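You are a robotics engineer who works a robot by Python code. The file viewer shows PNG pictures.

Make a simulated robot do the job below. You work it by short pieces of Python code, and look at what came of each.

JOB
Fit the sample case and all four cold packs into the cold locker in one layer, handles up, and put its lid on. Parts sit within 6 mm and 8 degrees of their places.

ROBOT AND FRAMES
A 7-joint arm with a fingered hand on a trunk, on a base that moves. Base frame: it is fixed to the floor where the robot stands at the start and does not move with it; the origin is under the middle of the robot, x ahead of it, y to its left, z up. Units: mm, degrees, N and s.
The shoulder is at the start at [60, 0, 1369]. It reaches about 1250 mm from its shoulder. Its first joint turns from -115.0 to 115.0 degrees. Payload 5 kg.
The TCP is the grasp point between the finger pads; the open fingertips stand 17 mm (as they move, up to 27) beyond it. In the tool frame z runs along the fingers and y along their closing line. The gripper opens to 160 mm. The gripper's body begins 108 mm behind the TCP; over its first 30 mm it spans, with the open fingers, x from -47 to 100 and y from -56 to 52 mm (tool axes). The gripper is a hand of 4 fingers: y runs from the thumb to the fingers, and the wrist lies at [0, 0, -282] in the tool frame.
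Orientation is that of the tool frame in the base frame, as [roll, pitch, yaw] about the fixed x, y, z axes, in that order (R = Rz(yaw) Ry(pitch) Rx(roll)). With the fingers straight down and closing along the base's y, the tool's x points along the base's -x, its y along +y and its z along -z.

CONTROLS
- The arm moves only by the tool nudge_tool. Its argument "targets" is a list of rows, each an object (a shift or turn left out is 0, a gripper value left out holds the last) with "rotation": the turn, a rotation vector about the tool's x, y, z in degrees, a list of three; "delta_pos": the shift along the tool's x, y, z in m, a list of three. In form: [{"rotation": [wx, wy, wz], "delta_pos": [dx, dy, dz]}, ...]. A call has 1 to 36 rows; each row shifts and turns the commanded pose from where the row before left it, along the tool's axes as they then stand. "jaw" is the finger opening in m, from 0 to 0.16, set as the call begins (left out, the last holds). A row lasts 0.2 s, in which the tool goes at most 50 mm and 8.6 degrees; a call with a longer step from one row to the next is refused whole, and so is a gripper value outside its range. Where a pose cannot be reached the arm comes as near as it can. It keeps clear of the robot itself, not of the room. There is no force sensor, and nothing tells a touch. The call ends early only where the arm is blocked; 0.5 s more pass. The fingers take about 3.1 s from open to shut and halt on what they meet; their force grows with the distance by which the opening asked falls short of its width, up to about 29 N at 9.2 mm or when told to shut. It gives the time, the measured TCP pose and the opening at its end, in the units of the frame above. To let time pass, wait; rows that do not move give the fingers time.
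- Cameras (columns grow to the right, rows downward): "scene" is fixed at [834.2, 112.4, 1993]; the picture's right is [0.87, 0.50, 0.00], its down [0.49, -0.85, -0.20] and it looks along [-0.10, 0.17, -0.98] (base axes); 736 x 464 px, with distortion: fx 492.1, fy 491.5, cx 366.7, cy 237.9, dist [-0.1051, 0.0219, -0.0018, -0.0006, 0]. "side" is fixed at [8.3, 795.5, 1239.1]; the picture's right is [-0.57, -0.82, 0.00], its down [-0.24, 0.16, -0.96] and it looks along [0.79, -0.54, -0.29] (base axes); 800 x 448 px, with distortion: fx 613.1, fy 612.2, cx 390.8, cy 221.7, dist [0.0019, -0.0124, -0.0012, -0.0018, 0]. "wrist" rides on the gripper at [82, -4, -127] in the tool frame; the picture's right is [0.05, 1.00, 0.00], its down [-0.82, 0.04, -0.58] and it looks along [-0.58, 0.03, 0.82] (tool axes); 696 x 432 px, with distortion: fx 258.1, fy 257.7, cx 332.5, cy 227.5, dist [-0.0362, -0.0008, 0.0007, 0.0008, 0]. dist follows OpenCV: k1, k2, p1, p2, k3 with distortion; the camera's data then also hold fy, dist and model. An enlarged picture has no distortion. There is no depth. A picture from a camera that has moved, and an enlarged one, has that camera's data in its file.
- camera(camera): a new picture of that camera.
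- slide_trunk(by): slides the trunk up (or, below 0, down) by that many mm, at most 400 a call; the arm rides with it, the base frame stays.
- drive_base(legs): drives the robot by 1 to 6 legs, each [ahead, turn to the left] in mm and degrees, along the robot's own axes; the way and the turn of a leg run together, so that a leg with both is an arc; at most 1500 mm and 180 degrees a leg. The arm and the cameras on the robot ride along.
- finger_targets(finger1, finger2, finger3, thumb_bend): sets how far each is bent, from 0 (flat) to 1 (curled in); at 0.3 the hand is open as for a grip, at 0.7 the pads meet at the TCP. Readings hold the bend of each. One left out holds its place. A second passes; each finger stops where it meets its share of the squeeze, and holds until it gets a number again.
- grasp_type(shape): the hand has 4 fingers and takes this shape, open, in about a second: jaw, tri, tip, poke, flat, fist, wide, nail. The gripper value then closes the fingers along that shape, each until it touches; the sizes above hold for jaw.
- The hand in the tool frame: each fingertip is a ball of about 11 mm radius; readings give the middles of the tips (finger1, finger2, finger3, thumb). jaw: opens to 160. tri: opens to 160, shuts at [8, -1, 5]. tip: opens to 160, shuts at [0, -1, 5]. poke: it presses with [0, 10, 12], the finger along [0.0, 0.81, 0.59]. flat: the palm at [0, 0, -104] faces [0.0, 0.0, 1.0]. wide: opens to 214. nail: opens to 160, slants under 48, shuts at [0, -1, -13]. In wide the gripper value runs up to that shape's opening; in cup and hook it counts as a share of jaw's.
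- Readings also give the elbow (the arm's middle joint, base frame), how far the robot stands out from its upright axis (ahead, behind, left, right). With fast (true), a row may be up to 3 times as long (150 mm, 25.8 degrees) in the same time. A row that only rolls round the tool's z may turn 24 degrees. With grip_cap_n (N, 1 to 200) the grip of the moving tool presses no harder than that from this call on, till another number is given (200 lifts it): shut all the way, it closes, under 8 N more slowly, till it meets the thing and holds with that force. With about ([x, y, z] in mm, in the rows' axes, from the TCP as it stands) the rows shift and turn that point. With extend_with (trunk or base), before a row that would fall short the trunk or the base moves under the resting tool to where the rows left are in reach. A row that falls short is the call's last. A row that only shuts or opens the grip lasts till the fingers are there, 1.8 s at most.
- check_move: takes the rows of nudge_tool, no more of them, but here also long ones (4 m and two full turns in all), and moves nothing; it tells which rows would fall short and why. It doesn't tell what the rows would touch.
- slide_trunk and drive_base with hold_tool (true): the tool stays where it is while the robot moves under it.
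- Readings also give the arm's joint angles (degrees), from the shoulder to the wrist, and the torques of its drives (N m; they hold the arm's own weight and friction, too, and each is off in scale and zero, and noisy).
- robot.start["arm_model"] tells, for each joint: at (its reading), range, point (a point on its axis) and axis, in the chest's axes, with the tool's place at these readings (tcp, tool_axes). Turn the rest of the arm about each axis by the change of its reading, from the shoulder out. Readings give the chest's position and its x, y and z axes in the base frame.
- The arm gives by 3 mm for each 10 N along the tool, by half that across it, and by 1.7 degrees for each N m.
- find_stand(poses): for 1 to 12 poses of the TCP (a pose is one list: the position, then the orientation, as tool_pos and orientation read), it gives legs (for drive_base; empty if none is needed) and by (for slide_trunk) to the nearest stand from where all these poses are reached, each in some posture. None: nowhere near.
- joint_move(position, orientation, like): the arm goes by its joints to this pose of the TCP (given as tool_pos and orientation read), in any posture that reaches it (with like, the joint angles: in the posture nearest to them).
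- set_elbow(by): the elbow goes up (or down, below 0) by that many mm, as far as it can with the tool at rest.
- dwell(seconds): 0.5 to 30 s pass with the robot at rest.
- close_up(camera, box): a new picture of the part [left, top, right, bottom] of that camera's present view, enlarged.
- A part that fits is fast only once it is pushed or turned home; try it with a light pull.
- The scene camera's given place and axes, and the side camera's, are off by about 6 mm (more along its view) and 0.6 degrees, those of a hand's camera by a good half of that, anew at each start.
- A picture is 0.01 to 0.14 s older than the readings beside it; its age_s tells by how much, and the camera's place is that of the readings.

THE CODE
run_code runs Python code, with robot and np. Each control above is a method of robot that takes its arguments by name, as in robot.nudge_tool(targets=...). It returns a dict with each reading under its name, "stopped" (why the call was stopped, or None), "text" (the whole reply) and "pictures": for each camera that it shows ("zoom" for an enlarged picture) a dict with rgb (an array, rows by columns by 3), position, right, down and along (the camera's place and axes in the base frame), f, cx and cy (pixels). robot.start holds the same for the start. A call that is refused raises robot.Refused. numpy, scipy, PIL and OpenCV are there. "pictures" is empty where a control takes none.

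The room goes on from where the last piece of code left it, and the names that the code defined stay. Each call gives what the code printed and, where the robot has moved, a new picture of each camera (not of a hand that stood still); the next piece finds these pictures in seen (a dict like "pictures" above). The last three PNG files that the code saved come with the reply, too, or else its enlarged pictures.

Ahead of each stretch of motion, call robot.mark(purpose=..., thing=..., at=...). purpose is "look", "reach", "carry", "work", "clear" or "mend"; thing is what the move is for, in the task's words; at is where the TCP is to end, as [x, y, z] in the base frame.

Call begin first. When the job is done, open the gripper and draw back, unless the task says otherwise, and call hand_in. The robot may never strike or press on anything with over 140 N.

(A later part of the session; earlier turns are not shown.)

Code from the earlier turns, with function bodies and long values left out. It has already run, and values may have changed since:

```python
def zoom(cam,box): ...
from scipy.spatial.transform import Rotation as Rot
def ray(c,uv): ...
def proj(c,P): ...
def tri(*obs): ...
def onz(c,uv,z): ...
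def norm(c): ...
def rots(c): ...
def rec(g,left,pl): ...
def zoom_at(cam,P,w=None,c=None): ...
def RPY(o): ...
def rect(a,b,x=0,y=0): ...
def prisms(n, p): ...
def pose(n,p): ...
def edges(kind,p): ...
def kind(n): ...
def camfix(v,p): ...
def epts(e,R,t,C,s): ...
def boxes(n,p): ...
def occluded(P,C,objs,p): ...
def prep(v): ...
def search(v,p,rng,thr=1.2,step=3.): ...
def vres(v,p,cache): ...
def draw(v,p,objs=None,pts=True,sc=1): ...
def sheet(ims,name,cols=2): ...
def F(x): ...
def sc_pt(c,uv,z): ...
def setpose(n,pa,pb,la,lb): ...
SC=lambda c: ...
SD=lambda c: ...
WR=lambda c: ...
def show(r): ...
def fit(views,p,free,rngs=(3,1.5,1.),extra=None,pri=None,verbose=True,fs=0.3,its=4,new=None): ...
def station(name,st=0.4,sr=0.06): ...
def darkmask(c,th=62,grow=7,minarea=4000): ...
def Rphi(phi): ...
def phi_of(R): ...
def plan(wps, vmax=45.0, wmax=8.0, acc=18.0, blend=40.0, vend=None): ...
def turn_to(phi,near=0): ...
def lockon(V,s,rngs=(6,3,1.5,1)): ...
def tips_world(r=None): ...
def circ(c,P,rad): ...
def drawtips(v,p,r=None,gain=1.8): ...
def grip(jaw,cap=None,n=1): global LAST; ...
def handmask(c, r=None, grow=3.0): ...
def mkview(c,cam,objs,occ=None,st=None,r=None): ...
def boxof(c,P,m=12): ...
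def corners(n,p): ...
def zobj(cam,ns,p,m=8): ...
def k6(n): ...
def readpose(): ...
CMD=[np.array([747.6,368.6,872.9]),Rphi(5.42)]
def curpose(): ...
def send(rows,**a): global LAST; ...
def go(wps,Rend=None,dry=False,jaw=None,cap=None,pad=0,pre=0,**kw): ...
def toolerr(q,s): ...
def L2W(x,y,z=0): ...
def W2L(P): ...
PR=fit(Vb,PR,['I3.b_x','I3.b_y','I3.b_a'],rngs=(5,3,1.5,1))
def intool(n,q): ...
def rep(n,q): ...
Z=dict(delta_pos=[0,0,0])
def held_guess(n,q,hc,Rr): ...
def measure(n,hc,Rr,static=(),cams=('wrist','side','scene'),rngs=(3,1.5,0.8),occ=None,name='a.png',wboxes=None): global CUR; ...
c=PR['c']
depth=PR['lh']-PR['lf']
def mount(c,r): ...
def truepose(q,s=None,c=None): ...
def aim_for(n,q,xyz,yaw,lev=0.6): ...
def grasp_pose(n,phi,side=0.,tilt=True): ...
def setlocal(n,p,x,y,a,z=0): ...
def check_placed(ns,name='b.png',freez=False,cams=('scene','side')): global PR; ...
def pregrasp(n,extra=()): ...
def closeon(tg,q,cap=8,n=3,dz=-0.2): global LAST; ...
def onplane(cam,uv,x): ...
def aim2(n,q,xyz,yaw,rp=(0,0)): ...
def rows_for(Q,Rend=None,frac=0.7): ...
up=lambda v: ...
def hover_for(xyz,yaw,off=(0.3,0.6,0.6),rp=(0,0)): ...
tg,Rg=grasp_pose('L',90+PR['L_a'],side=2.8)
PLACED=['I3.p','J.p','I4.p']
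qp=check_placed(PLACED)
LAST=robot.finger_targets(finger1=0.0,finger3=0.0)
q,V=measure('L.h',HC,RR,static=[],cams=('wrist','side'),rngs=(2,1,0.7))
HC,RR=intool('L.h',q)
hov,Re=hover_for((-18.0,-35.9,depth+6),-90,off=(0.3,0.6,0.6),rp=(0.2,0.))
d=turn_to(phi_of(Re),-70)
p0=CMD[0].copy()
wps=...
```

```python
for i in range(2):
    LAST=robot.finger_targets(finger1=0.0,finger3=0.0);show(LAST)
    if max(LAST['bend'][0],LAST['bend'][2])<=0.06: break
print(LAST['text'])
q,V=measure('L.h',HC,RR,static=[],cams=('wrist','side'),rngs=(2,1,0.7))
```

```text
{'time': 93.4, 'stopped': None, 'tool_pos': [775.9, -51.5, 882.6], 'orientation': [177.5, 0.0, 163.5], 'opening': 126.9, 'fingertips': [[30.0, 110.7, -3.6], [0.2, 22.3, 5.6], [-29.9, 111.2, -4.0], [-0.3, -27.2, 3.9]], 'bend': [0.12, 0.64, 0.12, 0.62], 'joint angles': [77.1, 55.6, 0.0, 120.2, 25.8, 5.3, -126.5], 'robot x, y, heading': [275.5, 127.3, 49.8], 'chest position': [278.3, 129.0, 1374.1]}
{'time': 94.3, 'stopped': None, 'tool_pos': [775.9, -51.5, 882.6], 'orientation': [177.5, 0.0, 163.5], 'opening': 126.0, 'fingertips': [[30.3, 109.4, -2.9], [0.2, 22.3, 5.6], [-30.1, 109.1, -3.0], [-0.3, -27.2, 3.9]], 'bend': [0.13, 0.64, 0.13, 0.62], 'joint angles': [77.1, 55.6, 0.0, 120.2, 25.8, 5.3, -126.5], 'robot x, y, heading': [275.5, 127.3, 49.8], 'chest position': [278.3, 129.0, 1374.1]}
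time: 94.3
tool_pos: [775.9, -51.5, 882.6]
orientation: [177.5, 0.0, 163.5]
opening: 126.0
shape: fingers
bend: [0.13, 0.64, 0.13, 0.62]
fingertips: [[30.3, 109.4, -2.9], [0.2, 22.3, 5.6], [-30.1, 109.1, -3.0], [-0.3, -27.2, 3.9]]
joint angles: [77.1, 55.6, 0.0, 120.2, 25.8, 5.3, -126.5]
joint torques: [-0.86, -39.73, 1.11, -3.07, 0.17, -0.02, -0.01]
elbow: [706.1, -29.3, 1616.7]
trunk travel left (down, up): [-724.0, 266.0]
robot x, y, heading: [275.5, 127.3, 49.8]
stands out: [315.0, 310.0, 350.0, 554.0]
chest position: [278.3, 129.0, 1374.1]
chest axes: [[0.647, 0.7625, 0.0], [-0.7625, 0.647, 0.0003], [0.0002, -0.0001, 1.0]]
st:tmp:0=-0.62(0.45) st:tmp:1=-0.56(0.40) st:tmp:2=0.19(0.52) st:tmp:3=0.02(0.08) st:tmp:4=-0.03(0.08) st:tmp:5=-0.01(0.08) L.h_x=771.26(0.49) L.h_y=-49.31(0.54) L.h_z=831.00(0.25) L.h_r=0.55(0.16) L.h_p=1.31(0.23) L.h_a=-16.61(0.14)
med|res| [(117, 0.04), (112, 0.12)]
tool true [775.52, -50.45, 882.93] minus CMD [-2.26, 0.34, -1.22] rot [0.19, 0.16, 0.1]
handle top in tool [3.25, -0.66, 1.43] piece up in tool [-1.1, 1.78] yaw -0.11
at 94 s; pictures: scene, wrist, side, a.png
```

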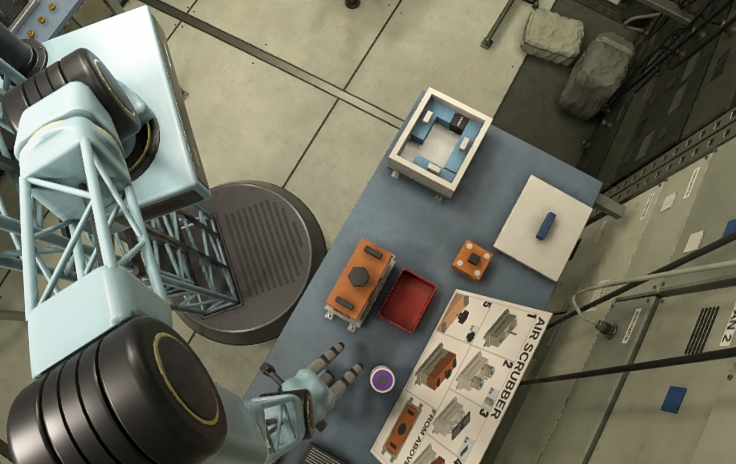

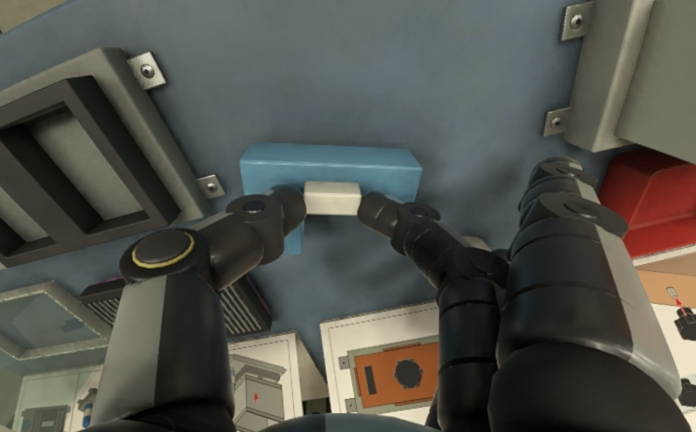

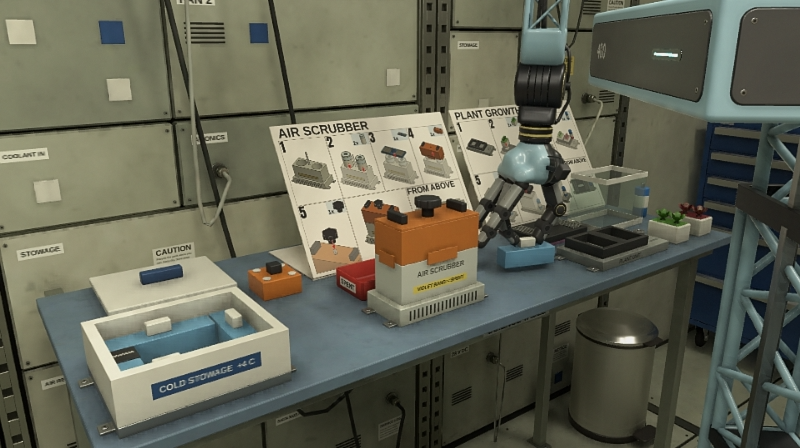

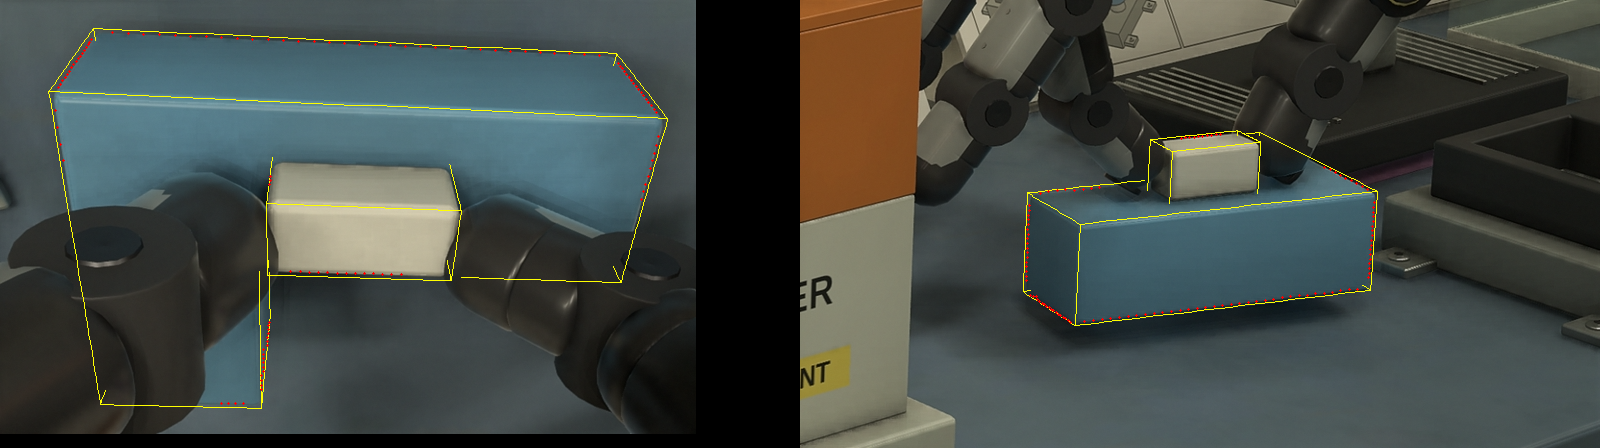

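```python
r=send([Z],grip_cap_n=6);show(r)
LAST=robot.finger_targets(finger1=0.0,finger3=0.0);show(LAST)
q,V=measure('L.h',HC,RR,static=[],cams=('wrist','side'),rngs=(2,1,0.7))
```

```text
{'time': 94.6, 'stopped': None, 'tool_pos': [775.9, -51.5, 882.6], 'orientation': [177.5, 0.0, 163.5], 'opening': 126.0, 'fingertips': [[30.3, 109.4, -2.9], [0.2, 22.3, 5.6], [-29.8, 109.0, -1.5], [-0.3, -27.2, 3.9]], 'bend': [0.13, 0.64, 0.14, 0.62], 'joint angles': [77.1, 55.6, 0.0, 120.2, 25.8, 5.3, -126.5], 'robot x, y, heading': [275.5, 127.3, 49.8], 'chest position': [278.3, 129.0, 1374.1]}
{'time': 95.5, 'stopped': None, 'tool_pos': [775.9, -51.5, 882.6], 'orientation': [177.5, 0.0, 163.5], 'opening': 126.0, 'fingertips': [[30.3, 109.4, -2.9], [0.2, 22.3, 5.6], [-30.6, 111.5, -5.2], [-0.3, -27.2, 3.9]], 'bend': [0.13, 0.64, 0.12, 0.62], 'joint angles': [77.1, 55.6, 0.0, 120.2, 25.8, 5.3, -126.5], 'robot x, y, heading': [275.5, 127.3, 49.8], 'chest position': [278.3, 129.0, 1374.1]}
st:tmp:0=-0.65(0.45) st:tmp:1=-0.54(0.40) st:tmp:2=0.21(0.52) st:tmp:3=0.02(0.08) st:tmp:4=-0.03(0.08) st:tmp:5=-0.02(0.08) L.h_x=771.28(0.49) L.h_y=-49.34(0.54) L.h_z=831.00(0.25) L.h_r=0.57(0.16) L.h_p=1.31(0.23) L.h_a=-16.59(0.14)
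med|res| [(116, 0.04), (112, 0.12)]
tool true [775.54, -50.49, 882.93] minus CMD [-2.24, 0.3, -1.22] rot [0.19, 0.16, 0.1]
handle top in tool [3.25, -0.68, 1.44] piece up in tool [-1.11, 1.76] yaw -0.09
at 96 s; pictures: scene, wrist, side, a.png
```

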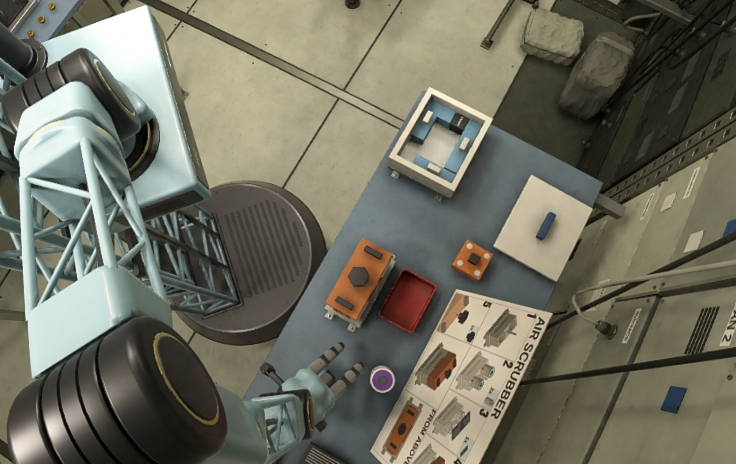

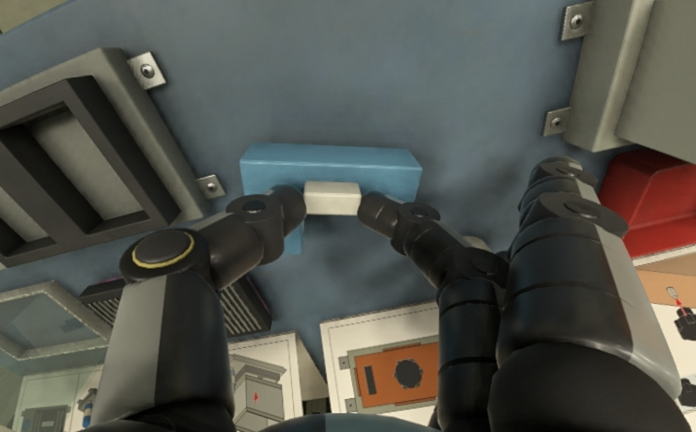

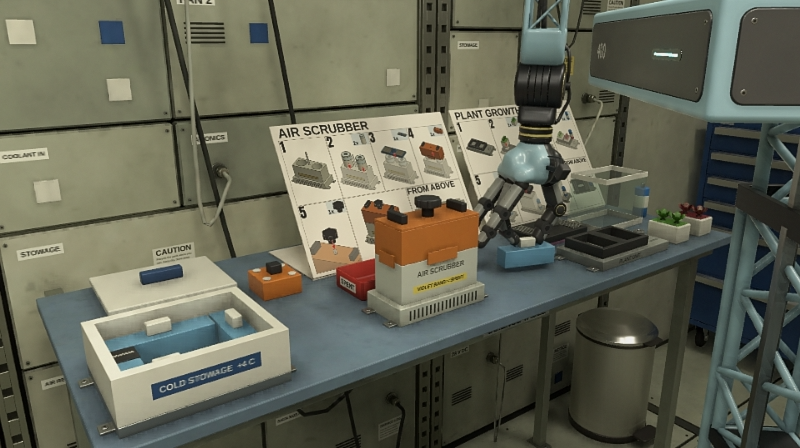

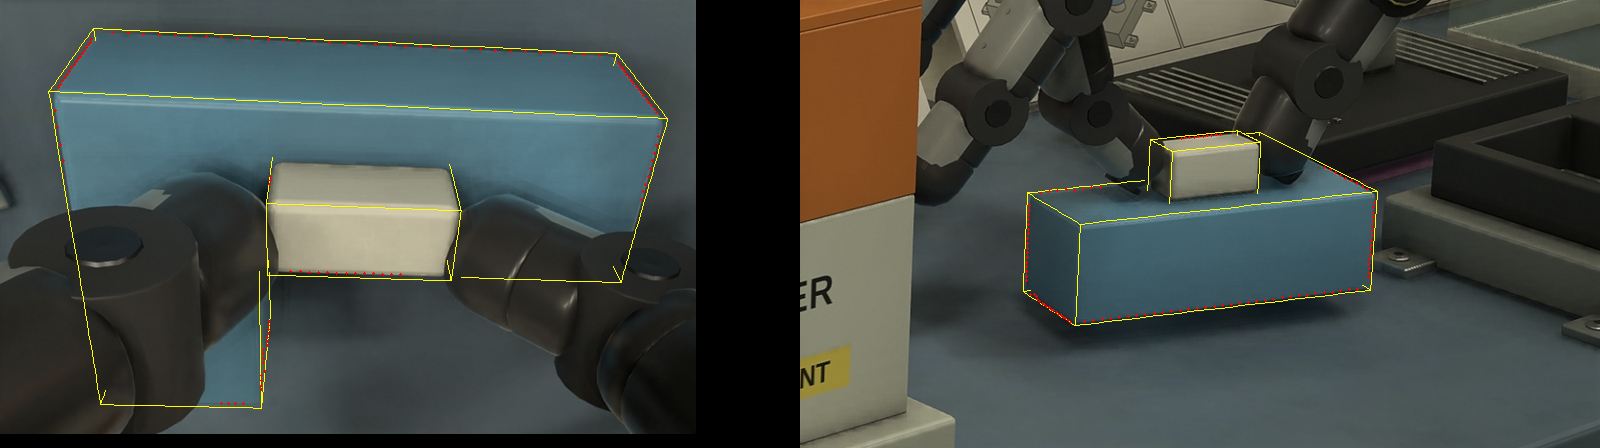

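```python
r=send([Z],grip_cap_n=13);show(r)
LAST=robot.finger_targets(finger1=0.0,finger3=0.0);show(LAST)
q,V=measure('L.h',HC,RR,static=[],cams=('wrist','side'),rngs=(2,1,0.7))
```

```text
{'time': 96.2, 'stopped': None, 'tool_pos': [775.9, -51.4, 882.6], 'orientation': [177.5, 0.0, 163.5], 'opening': 129.1, 'fingertips': [[29.7, 113.5, -5.1], [0.2, 22.3, 5.6], [-30.0, 118.4, -9.6], [-0.3, -27.2, 3.9]], 'bend': [0.1, 0.64, 0.07, 0.62], 'joint angles': [77.1, 55.6, 0.0, 120.2, 25.8, 5.3, -126.5], 'robot x, y, heading': [275.5, 127.3, 49.8], 'chest position': [278.3, 129.0, 1374.1]}
{'time': 97.1, 'stopped': None, 'tool_pos': [775.9, -51.5, 882.6], 'orientation': [177.5, 0.0, 163.5], 'opening': 137.0, 'fingertips': [[30.1, 120.5, -10.8], [0.2, 22.3, 5.6], [-29.5, 120.9, -12.6], [-0.3, -27.2, 3.9]], 'bend': [0.04, 0.64, 0.03, 0.62], 'joint angles': [77.1, 55.6, 0.0, 120.2, 25.8, 5.3, -126.5], 'robot x, y, heading': [275.5, 127.3, 49.8], 'chest position': [278.3, 129.0, 1374.1]}
st:tmp:0=-0.58(0.45) st:tmp:1=-0.55(0.40) st:tmp:2=0.13(0.52) st:tmp:3=0.02(0.08) st:tmp:4=-0.03(0.08) st:tmp:5=-0.01(0.08) L.h_x=771.23(0.49) L.h_y=-49.23(0.54) L.h_z=831.04(0.25) L.h_r=0.58(0.16) L.h_p=1.32(0.23) L.h_a=-16.58(0.14)
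med|res| [(116, 0.03), (112, 0.12)]
tool true [775.5, -50.4, 882.99] minus CMD [-2.28, 0.39, -1.16] rot [0.19, 0.16, 0.1]
handle top in tool [3.26, -0.67, 1.45] piece up in tool [-1.12, 1.76] yaw -0.08
at 97 s; pictures: scene, wrist, side, a.png
```

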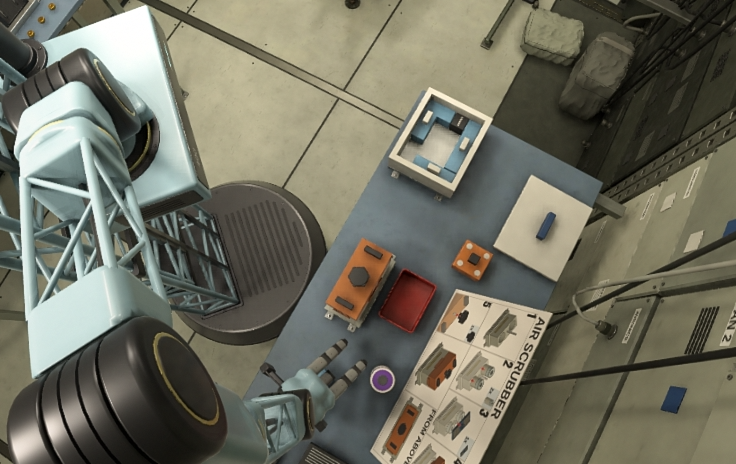

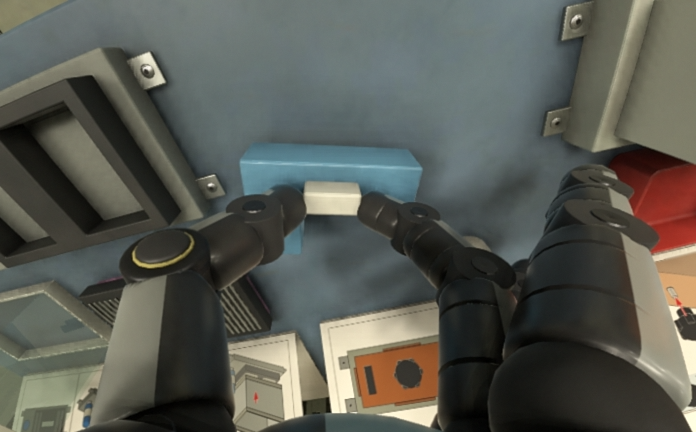

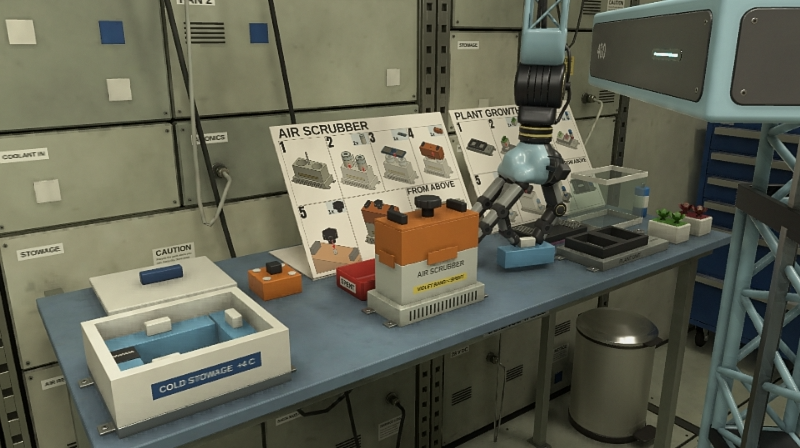

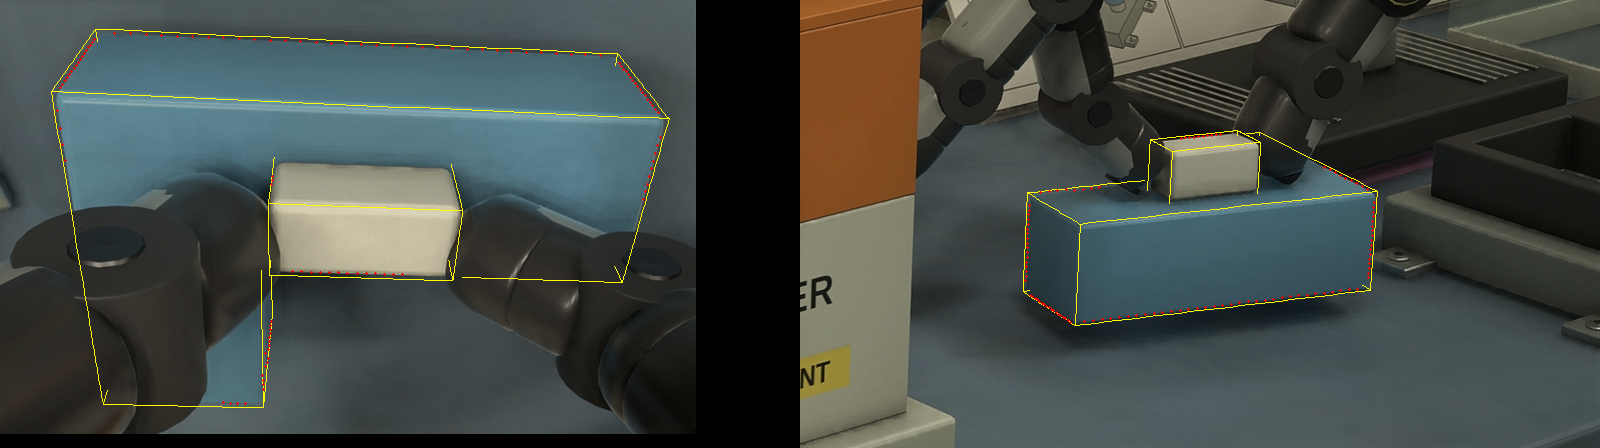

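```python
HC,RR=intool('L.h',q)
r=go(wps,Re,acc=8,vmax=40,wmax=6,pad=1)
q,V=measure('L.h',HC,RR,static=['lock'],occ=['lock']+PLACED,wboxes=[[150,0,540,245]])
print('in locker',np.round(W2L(pose('L.h',q)[1]),2))
```

```text
rows 28 aim [726.9 566.1 952.2] read-aim [-0.2  0.7  1.9] rot [-0.01, -0.03, -0.01]
{'time': 103.0, 'stopped': None, 'tool_pos': [726.7, 566.8, 954.1], 'orientation': [178.0, 1.1, 90.5], 'opening': 136.1, 'fingertips': [[29.9, 119.5, -11.3], [0.2, 22.3, 5.6], [-29.3, 122.9, -12.1], [-0.3, -27.2, 3.9]], 'bend': [0.05, 0.64, 0.02, 0.62], 'joint angles': [-19.1, 53.7, -28.6, 116.5, 58.8, 24.1, -6.0], 'robot x, y, heading': [275.5, 127.3, 49.8], 'chest position': [278.2, 129.4, 1373.9]}
st:tmp:0=0.80(0.22) st:tmp:1=-0.67(0.19) st:tmp:2=-0.62(0.11) st:tmp:3=-0.12(0.05) st:tmp:4=-0.01(0.06) st:tmp:5=0.10(0.04) L.h_x=726.38(0.09) L.h_y=572.15(0.08) L.h_z=901.78(0.09) L.h_r=0.42(0.16) L.h_p=0.97(0.19) L.h_a=-89.48(0.09)
med|res| [(154, 0.07), (125, 0.05), (91, 0.05), (232, 0.07)]
tool true [726.72, 568.3, 953.92] minus CMD [-0.22, 2.25, 1.7] rot [-0.04, -0.03, -0.0]
handle top in tool [3.03, -0.73, 1.57] piece up in tool [-2.1, 1.58] yaw -0.06
in locker [-18.4 -33.6  66.1]
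at 103 s; pictures: scene, wrist, side, a.png
```

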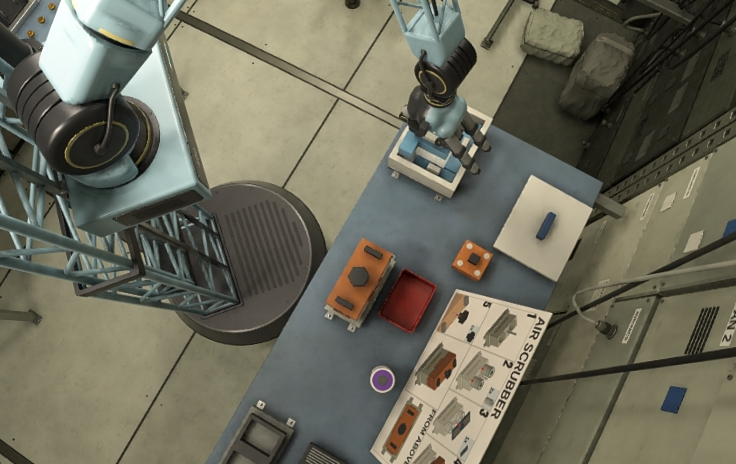

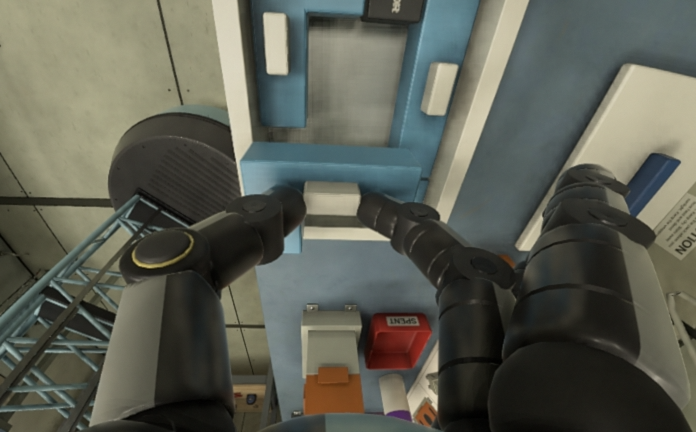

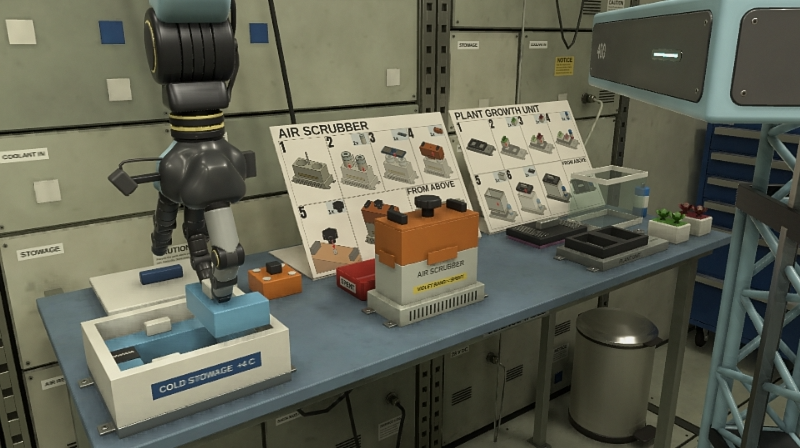

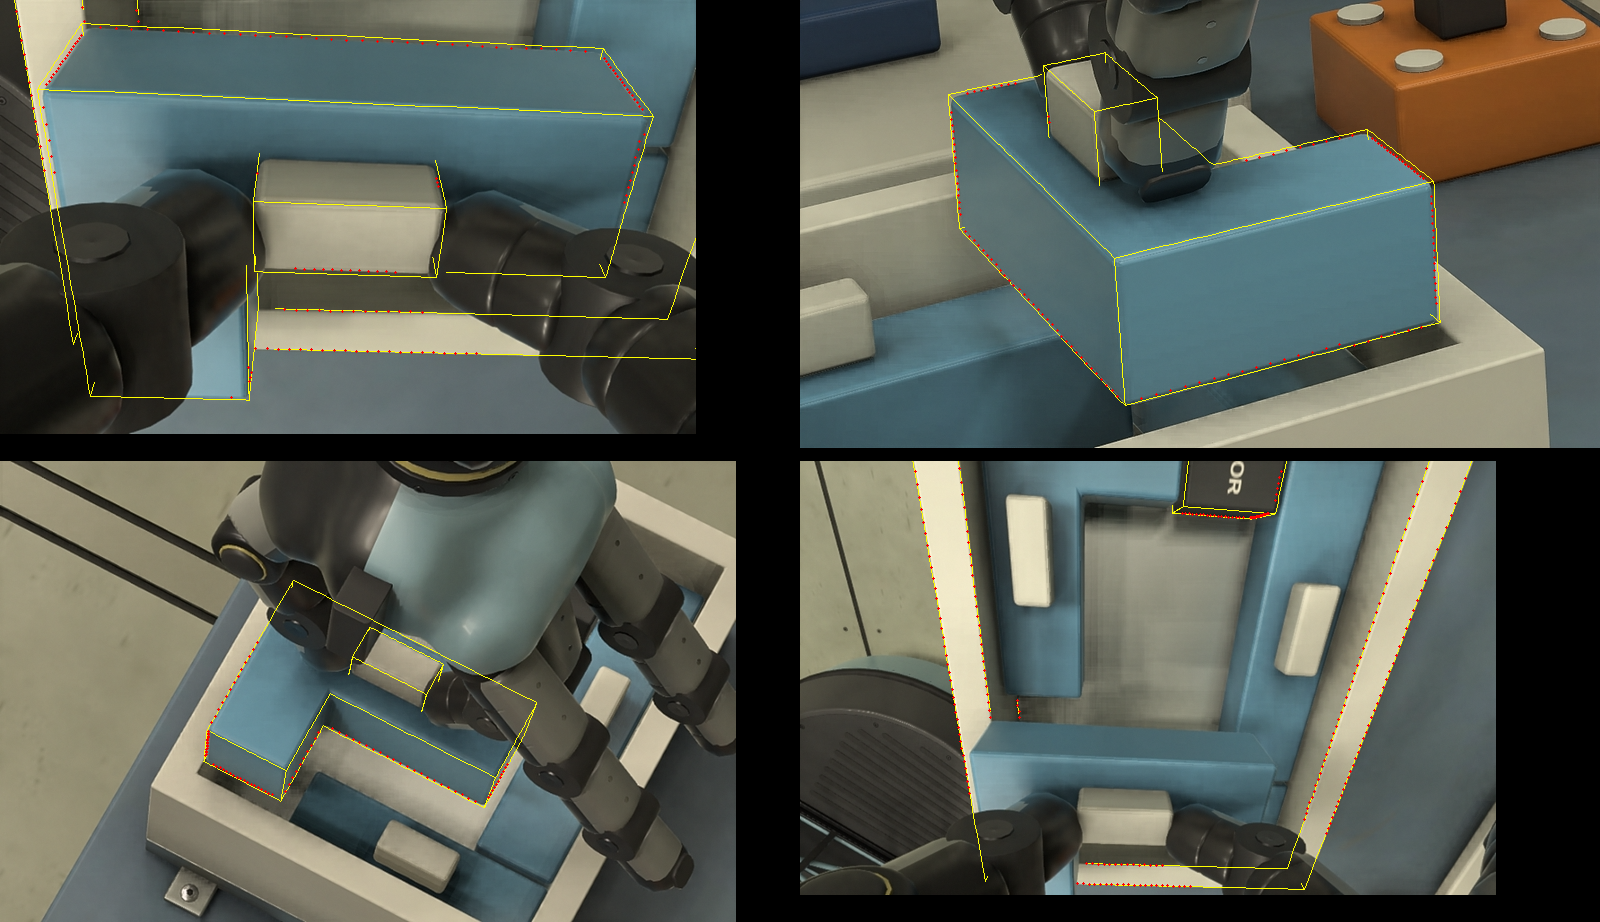

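```python
HC,RR=intool('L.h',q)
rp=(0.15,0.1)
pe,Re,w=aim2('L.h',q,(-18.0,-36.8,0.0),-90,rp);print(pe,w)
pa,_,_=aim2('L.h',q,(-17.8,-35.4,59),-90,rp)
pm,_,_=aim2('L.h',q,(-17.8,-35.6,14),-90,rp)
Q=plan([(pa,w[2],4,1),(pm,w[2],8,4),(pe+[0,0,2.0],w[2],5,1.5),(pe,w[2],3)],acc=6,vmax=12)
r=send(rows_for(Q,Re,0.2)+[Z]);show(r)
q,V=measure('L.h',HC,RR,static=['lock'],occ=['lock']+PLACED,wboxes=[[110,0,600,300]],rngs=(2,1.2,0.8))
print('in locker',np.round(W2L(pose('L.h',q)[1]),2))
```

```text
[727.6 563.7 886.2] [-0.9  0.3 -0.1]
{'time': 105.7, 'stopped': None, 'tool_pos': [726.6, 564.5, 887.3], 'orientation': [178.5, 1.9, 90.5], 'opening': 136.1, 'fingertips': [[29.9, 119.5, -11.3], [0.2, 22.3, 5.6], [-29.3, 122.9, -12.1], [-0.3, -27.2, 3.9]], 'bend': [0.05, 0.64, 0.02, 0.62], 'joint angles': [-15.5, 60.0, -24.0, 113.2, 63.3, 20.5, -9.8], 'robot x, y, heading': [275.5, 127.3, 49.8], 'chest position': [278.7, 129.0, 1373.8]}
st:tmp:0=1.59(0.19) st:tmp:1=0.03(0.18) st:tmp:2=-0.94(0.10) st:tmp:3=0.01(0.05) st:tmp:4=0.03(0.06) st:tmp:5=0.02(0.05) L.h_x=726.85(0.12) L.h_y=568.49(0.17) L.h_z=836.00(0.20) L.h_r=-0.28(0.32) L.h_p=0.21(0.29) L.h_a=-89.78(0.16)
med|res| [(86, 0.08), (25, 0.06), (16, 0.02), (223, 0.06)]
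tool true [727.54, 565.02, 887.85] minus CMD [-0.07, 1.34, 1.61] rot [0.16, 0.14, 0.13]
handle top in tool [3.33, -0.45, 1.24] piece up in tool [-2.01, 1.84] yaw -0.4
in locker [-17.9 -37.3   0.3]
at 106 s; pictures: scene, wrist, side, a.png
```

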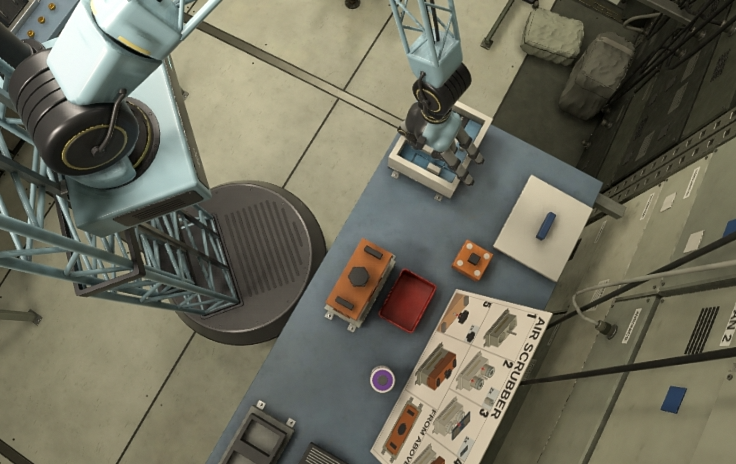

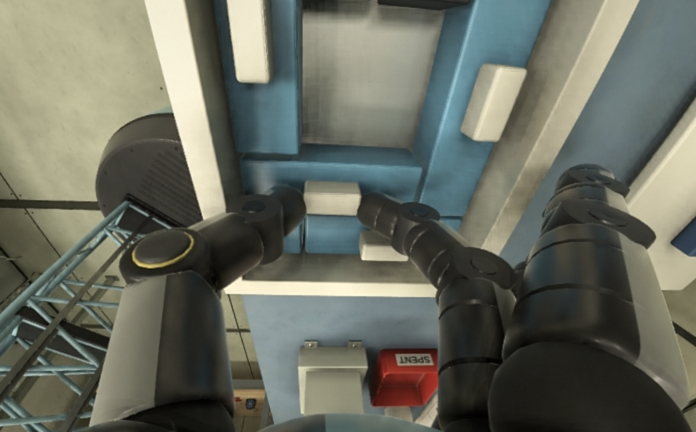

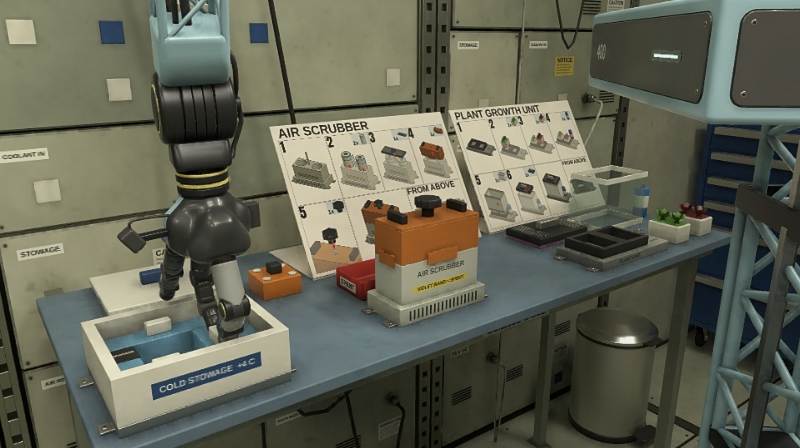

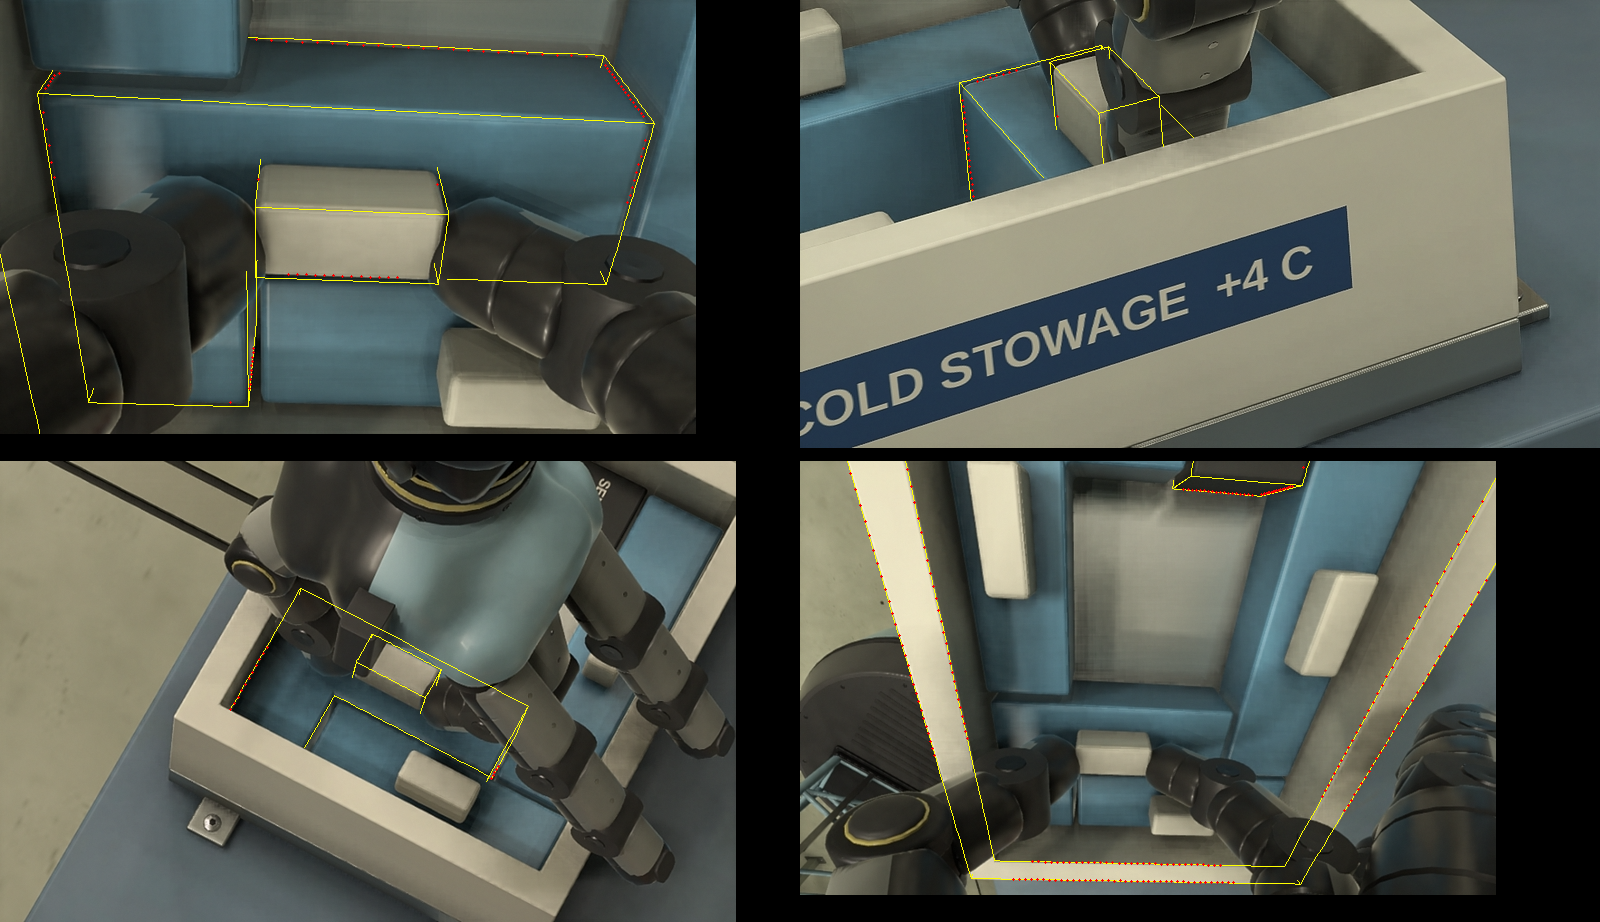

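```python
robot.mark(purpose='clear',thing='second L-shaped cold pack',at=(CMD[0]+[0,0,45]).round(1).tolist())
LAST=robot.finger_targets(finger2=0.60,thumb_bend=0.60);show(LAST)
ft=np.array(LAST['fingertips']);gap=ft[1,1]-ft[3,1]-24;print(gap)
if gap>36:
    OFF=np.array([-0.7,1.0,1.0])
    tg,Rg=grasp_pose('O',90+PR['O_a']);print(tg)
    robot.mark(purpose='reach',thing='sample case',at=tg.round(1).tolist())
    t_=tg-OFF+[0,0,1.0];d=turn_to(90+PR['O_a'],90);p0=CMD[0].copy()
    wps=[(p0+[0,0,28],0,14,6),(p0+[8,-6,58],d*0.08,30,20),([t_[0],t_[1],938],d,40,22),(t_+[0,0,10],d,18,5),(t_,d,7)]
    r=go(wps,Rg,acc=12,vmax=40,pad=1,jaw=0.038)
    CUR={c_:robot.camera(camera=c_)['pictures'][c_] for c_ in ('wrist','scene','side')}
    setlocal('L.p',PR,-17.9,-37.2,-90,0.2);PLACED=['I3.p','J.p','I4.p','L.p']
    q=pregrasp('O');print('target',tg)
```

```text
{'time': 107.0, 'stopped': None, 'tool_pos': [725.7, 563.6, 887.3], 'orientation': [178.6, 1.8, 90.5], 'opening': 143.8, 'fingertips': [[29.9, 126.2, -16.6], [0.2, 28.9, 5.6], [-29.3, 122.9, -12.1], [0.1, -28.1, 4.2]], 'bend': [0.0, 0.61, 0.02, 0.62], 'joint angles': [-15.4, 60.0, -24.1, 113.2, 63.1, 20.8, -9.8], 'robot x, y, heading': [275.5, 127.3, 49.8], 'chest position': [278.4, 128.8, 1373.8]}
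33.0
at 107 s; pictures: scene, wrist, side
```

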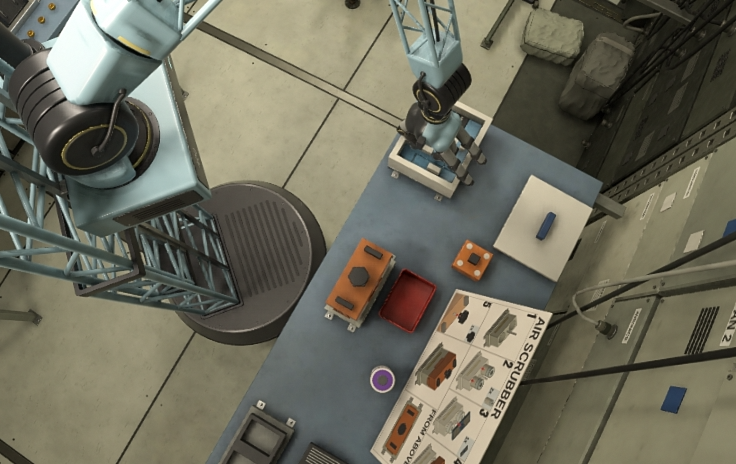

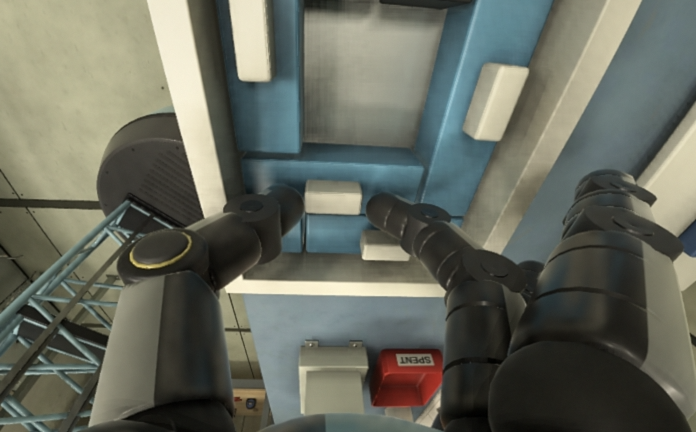

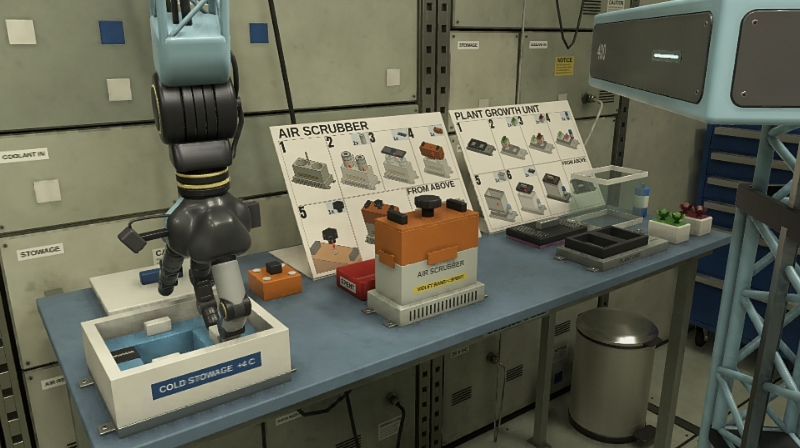

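```python
OFF=np.array([-0.7,1.0,1.0])
tg,Rg=grasp_pose('O',90+PR['O_a']);print(tg)
robot.mark(purpose='reach',thing='sample case',at=tg.round(1).tolist())
t_=tg-OFF+[0,0,1.0];d=turn_to(90+PR['O_a'],90);p0=CMD[0].copy()
wps=[(p0+[-0.5,0,28],0,14,6),(p0+[8,-6,58],d*0.08,30,20),([t_[0],t_[1],938],d,40,22),(t_+[0,0,10],d,18,5),(t_,d,7)]
r=go(wps,Rg,acc=12,vmax=40,pad=1,pre=1,jaw=0.038)
CUR={c_:robot.camera(camera=c_)['pictures'][c_] for c_ in ('wrist','scene','side')}
setlocal('L.p',PR,-17.9,-37.2,-90,0.2);PLACED=['I3.p','J.p','I4.p','L.p']
q=pregrasp('O');print('target',tg)
```

```text
[947.9 390.6 873.7]
rows 21 aim [948.6 389.6 873.7] read-aim [-1.9 -0.8 -0.1] rot [0.09, -0.2, -0.25]
{'time': 111.5, 'stopped': None, 'tool_pos': [946.7, 388.8, 873.6], 'orientation': [177.7, 0.2, 178.1], 'opening': 38.6, 'fingertips': [[30.0, 125.2, -14.6], [0.2, 28.9, 5.6], [-29.3, 122.9, -12.1], [0.2, -31.5, 3.5]], 'bend': [0.01, 0.61, 0.02, 0.6], 'joint angles': [25.8, 62.1, -7.8, 98.0, 25.6, 21.0, -91.9], 'robot x, y, heading': [275.5, 127.3, 49.8], 'chest position': [278.9, 128.8, 1374.0]}
st:tmp:0=-0.54(0.21) st:tmp:1=0.71(0.23) st:tmp:2=0.39(0.17) st:tmp:3=-0.03(0.08) st:tmp:4=-0.01(0.08) st:tmp:5=0.00(0.07)
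med|res| [(133, 0.04)]
tool true [947.51, 389.32, 873.44] minus CMD [-1.09, -0.27, -0.3] rot [0.13, -0.04, -0.24]
handle top in tool [-0.35, 0.93, 1.15] piece up in tool [-0.03, 2.33] yaw 0.24
target [947.9 390.6 873.7]
at 112 s; pictures: scene, wrist, side, a.png
```

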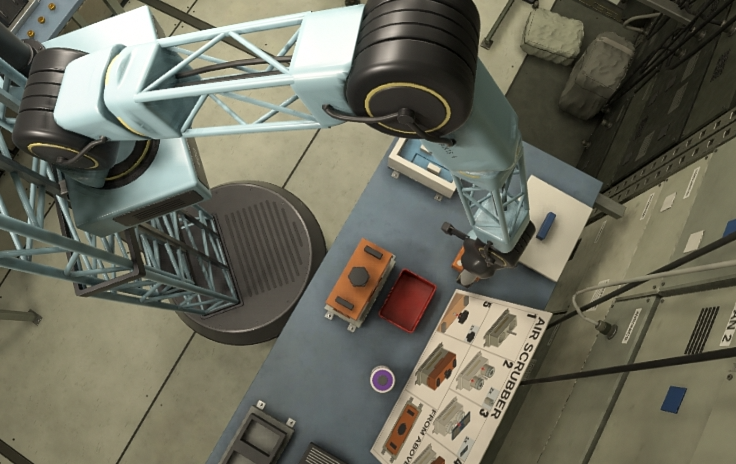

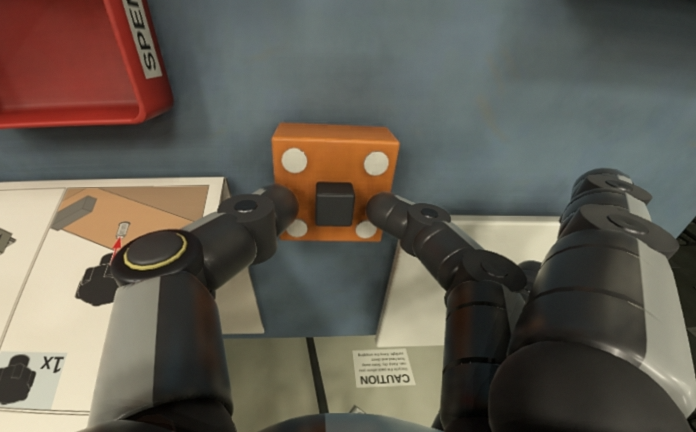

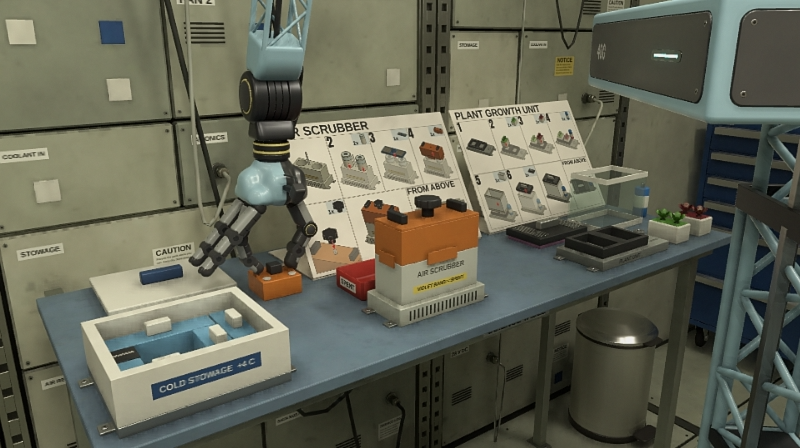

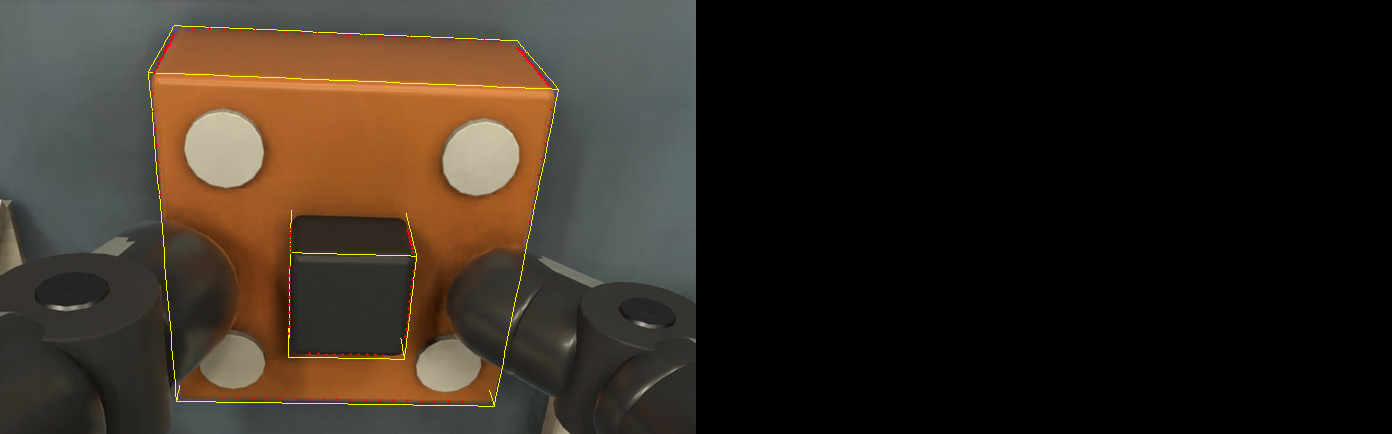

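```python
closeon(tg,q,cap=8,n=3,dz=-0.3)
HC,RR=intool('O',q);HC=np.array([0,-0.6,1.3])
robot.mark(purpose='carry',thing='sample case',at=L2W(-0.5*c,0.5*c,52).round(1).tolist())
r=go([(CMD[0]+[0,0,10],0,6)],acc=6,pad=1)
q,V=measure('O.h',HC,RR,static=[],cams=('wrist','side'),rngs=(3,1.5,0.7))
```

```text
corr [ 0.4  1.3 -0. ]
{'time': 112.8, 'stopped': None, 'tool_pos': [946.6, 390.1, 872.6], 'orientation': [177.8, 0.2, 178.1], 'opening': 29.7, 'fingertips': [[30.5, 118.1, -9.4], [-0.4, 20.0, 4.4], [-29.5, 115.7, -5.4], [-0.4, -30.8, 3.4]], 'bend': [0.07, 0.66, 0.09, 0.61], 'joint angles': [25.6, 62.1, -7.9, 97.8, 25.6, 21.1, -91.7], 'robot x, y, heading': [275.5, 127.3, 49.8], 'chest position': [278.9, 128.9, 1374.0]}
{'time': 113.7, 'stopped': None, 'tool_pos': [946.6, 389.9, 872.7], 'orientation': [177.8, 0.2, 178.1], 'opening': 143.0, 'fingertips': [[30.7, 123.3, -14.3], [-0.4, 21.3, 5.8], [-31.3, 112.6, -4.9], [-0.4, -30.8, 3.4]], 'bend': [0.03, 0.65, 0.11, 0.61], 'joint angles': [25.6, 62.1, -7.9, 97.8, 25.6, 21.2, -91.6], 'robot x, y, heading': [275.5, 127.3, 49.8], 'chest position': [278.8, 128.8, 1374.0]}
rows 4 aim [949.  390.9 883.7] read-aim [-1.5 -0.2 -0. ] rot [0.09, -0.2, -0.25]
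{'time': 114.9, 'stopped': None, 'tool_pos': [947.5, 390.7, 883.7], 'orientation': [177.7, 0.2, 178.1], 'opening': 141.3, 'fingertips': [[30.3, 126.7, -15.9], [0.3, 15.6, 4.8], [-29.9, 120.8, -10.7], [0.5, -25.8, 3.6]], 'bend': [0.0, 0.68, 0.04, 0.63], 'joint angles': [25.5, 61.0, -8.0, 98.5, 25.3, 21.6, -91.5], 'robot x, y, heading': [275.5, 127.3, 49.8], 'chest position': [279.0, 128.9, 1374.0]}
st:tmp:0=-1.46(0.51) st:tmp:1=-0.89(0.47) st:tmp:2=-0.27(0.63) st:tmp:3=0.03(0.08) st:tmp:4=-0.04(0.08) st:tmp:5=-0.00(0.08) O.h_x=946.91(0.76) O.h_y=386.91(0.35) O.h_z=830.10(0.33) O.h_r=-0.52(0.37) O.h_p=0.38(0.29) O.h_a=-3.02(0.23)
med|res| [(48, 0.04), (95, 0.06)]
tool true [946.8, 388.96, 883.68] minus CMD [-2.19, -1.89, -0.06] rot [0.03, -0.16, -0.18]
handle top in tool [-0.51, -1.71, 3.02] piece up in tool [-0.54, 2.75] yaw -1.21
at 115 s; pictures: scene, wrist, side, a.png
```

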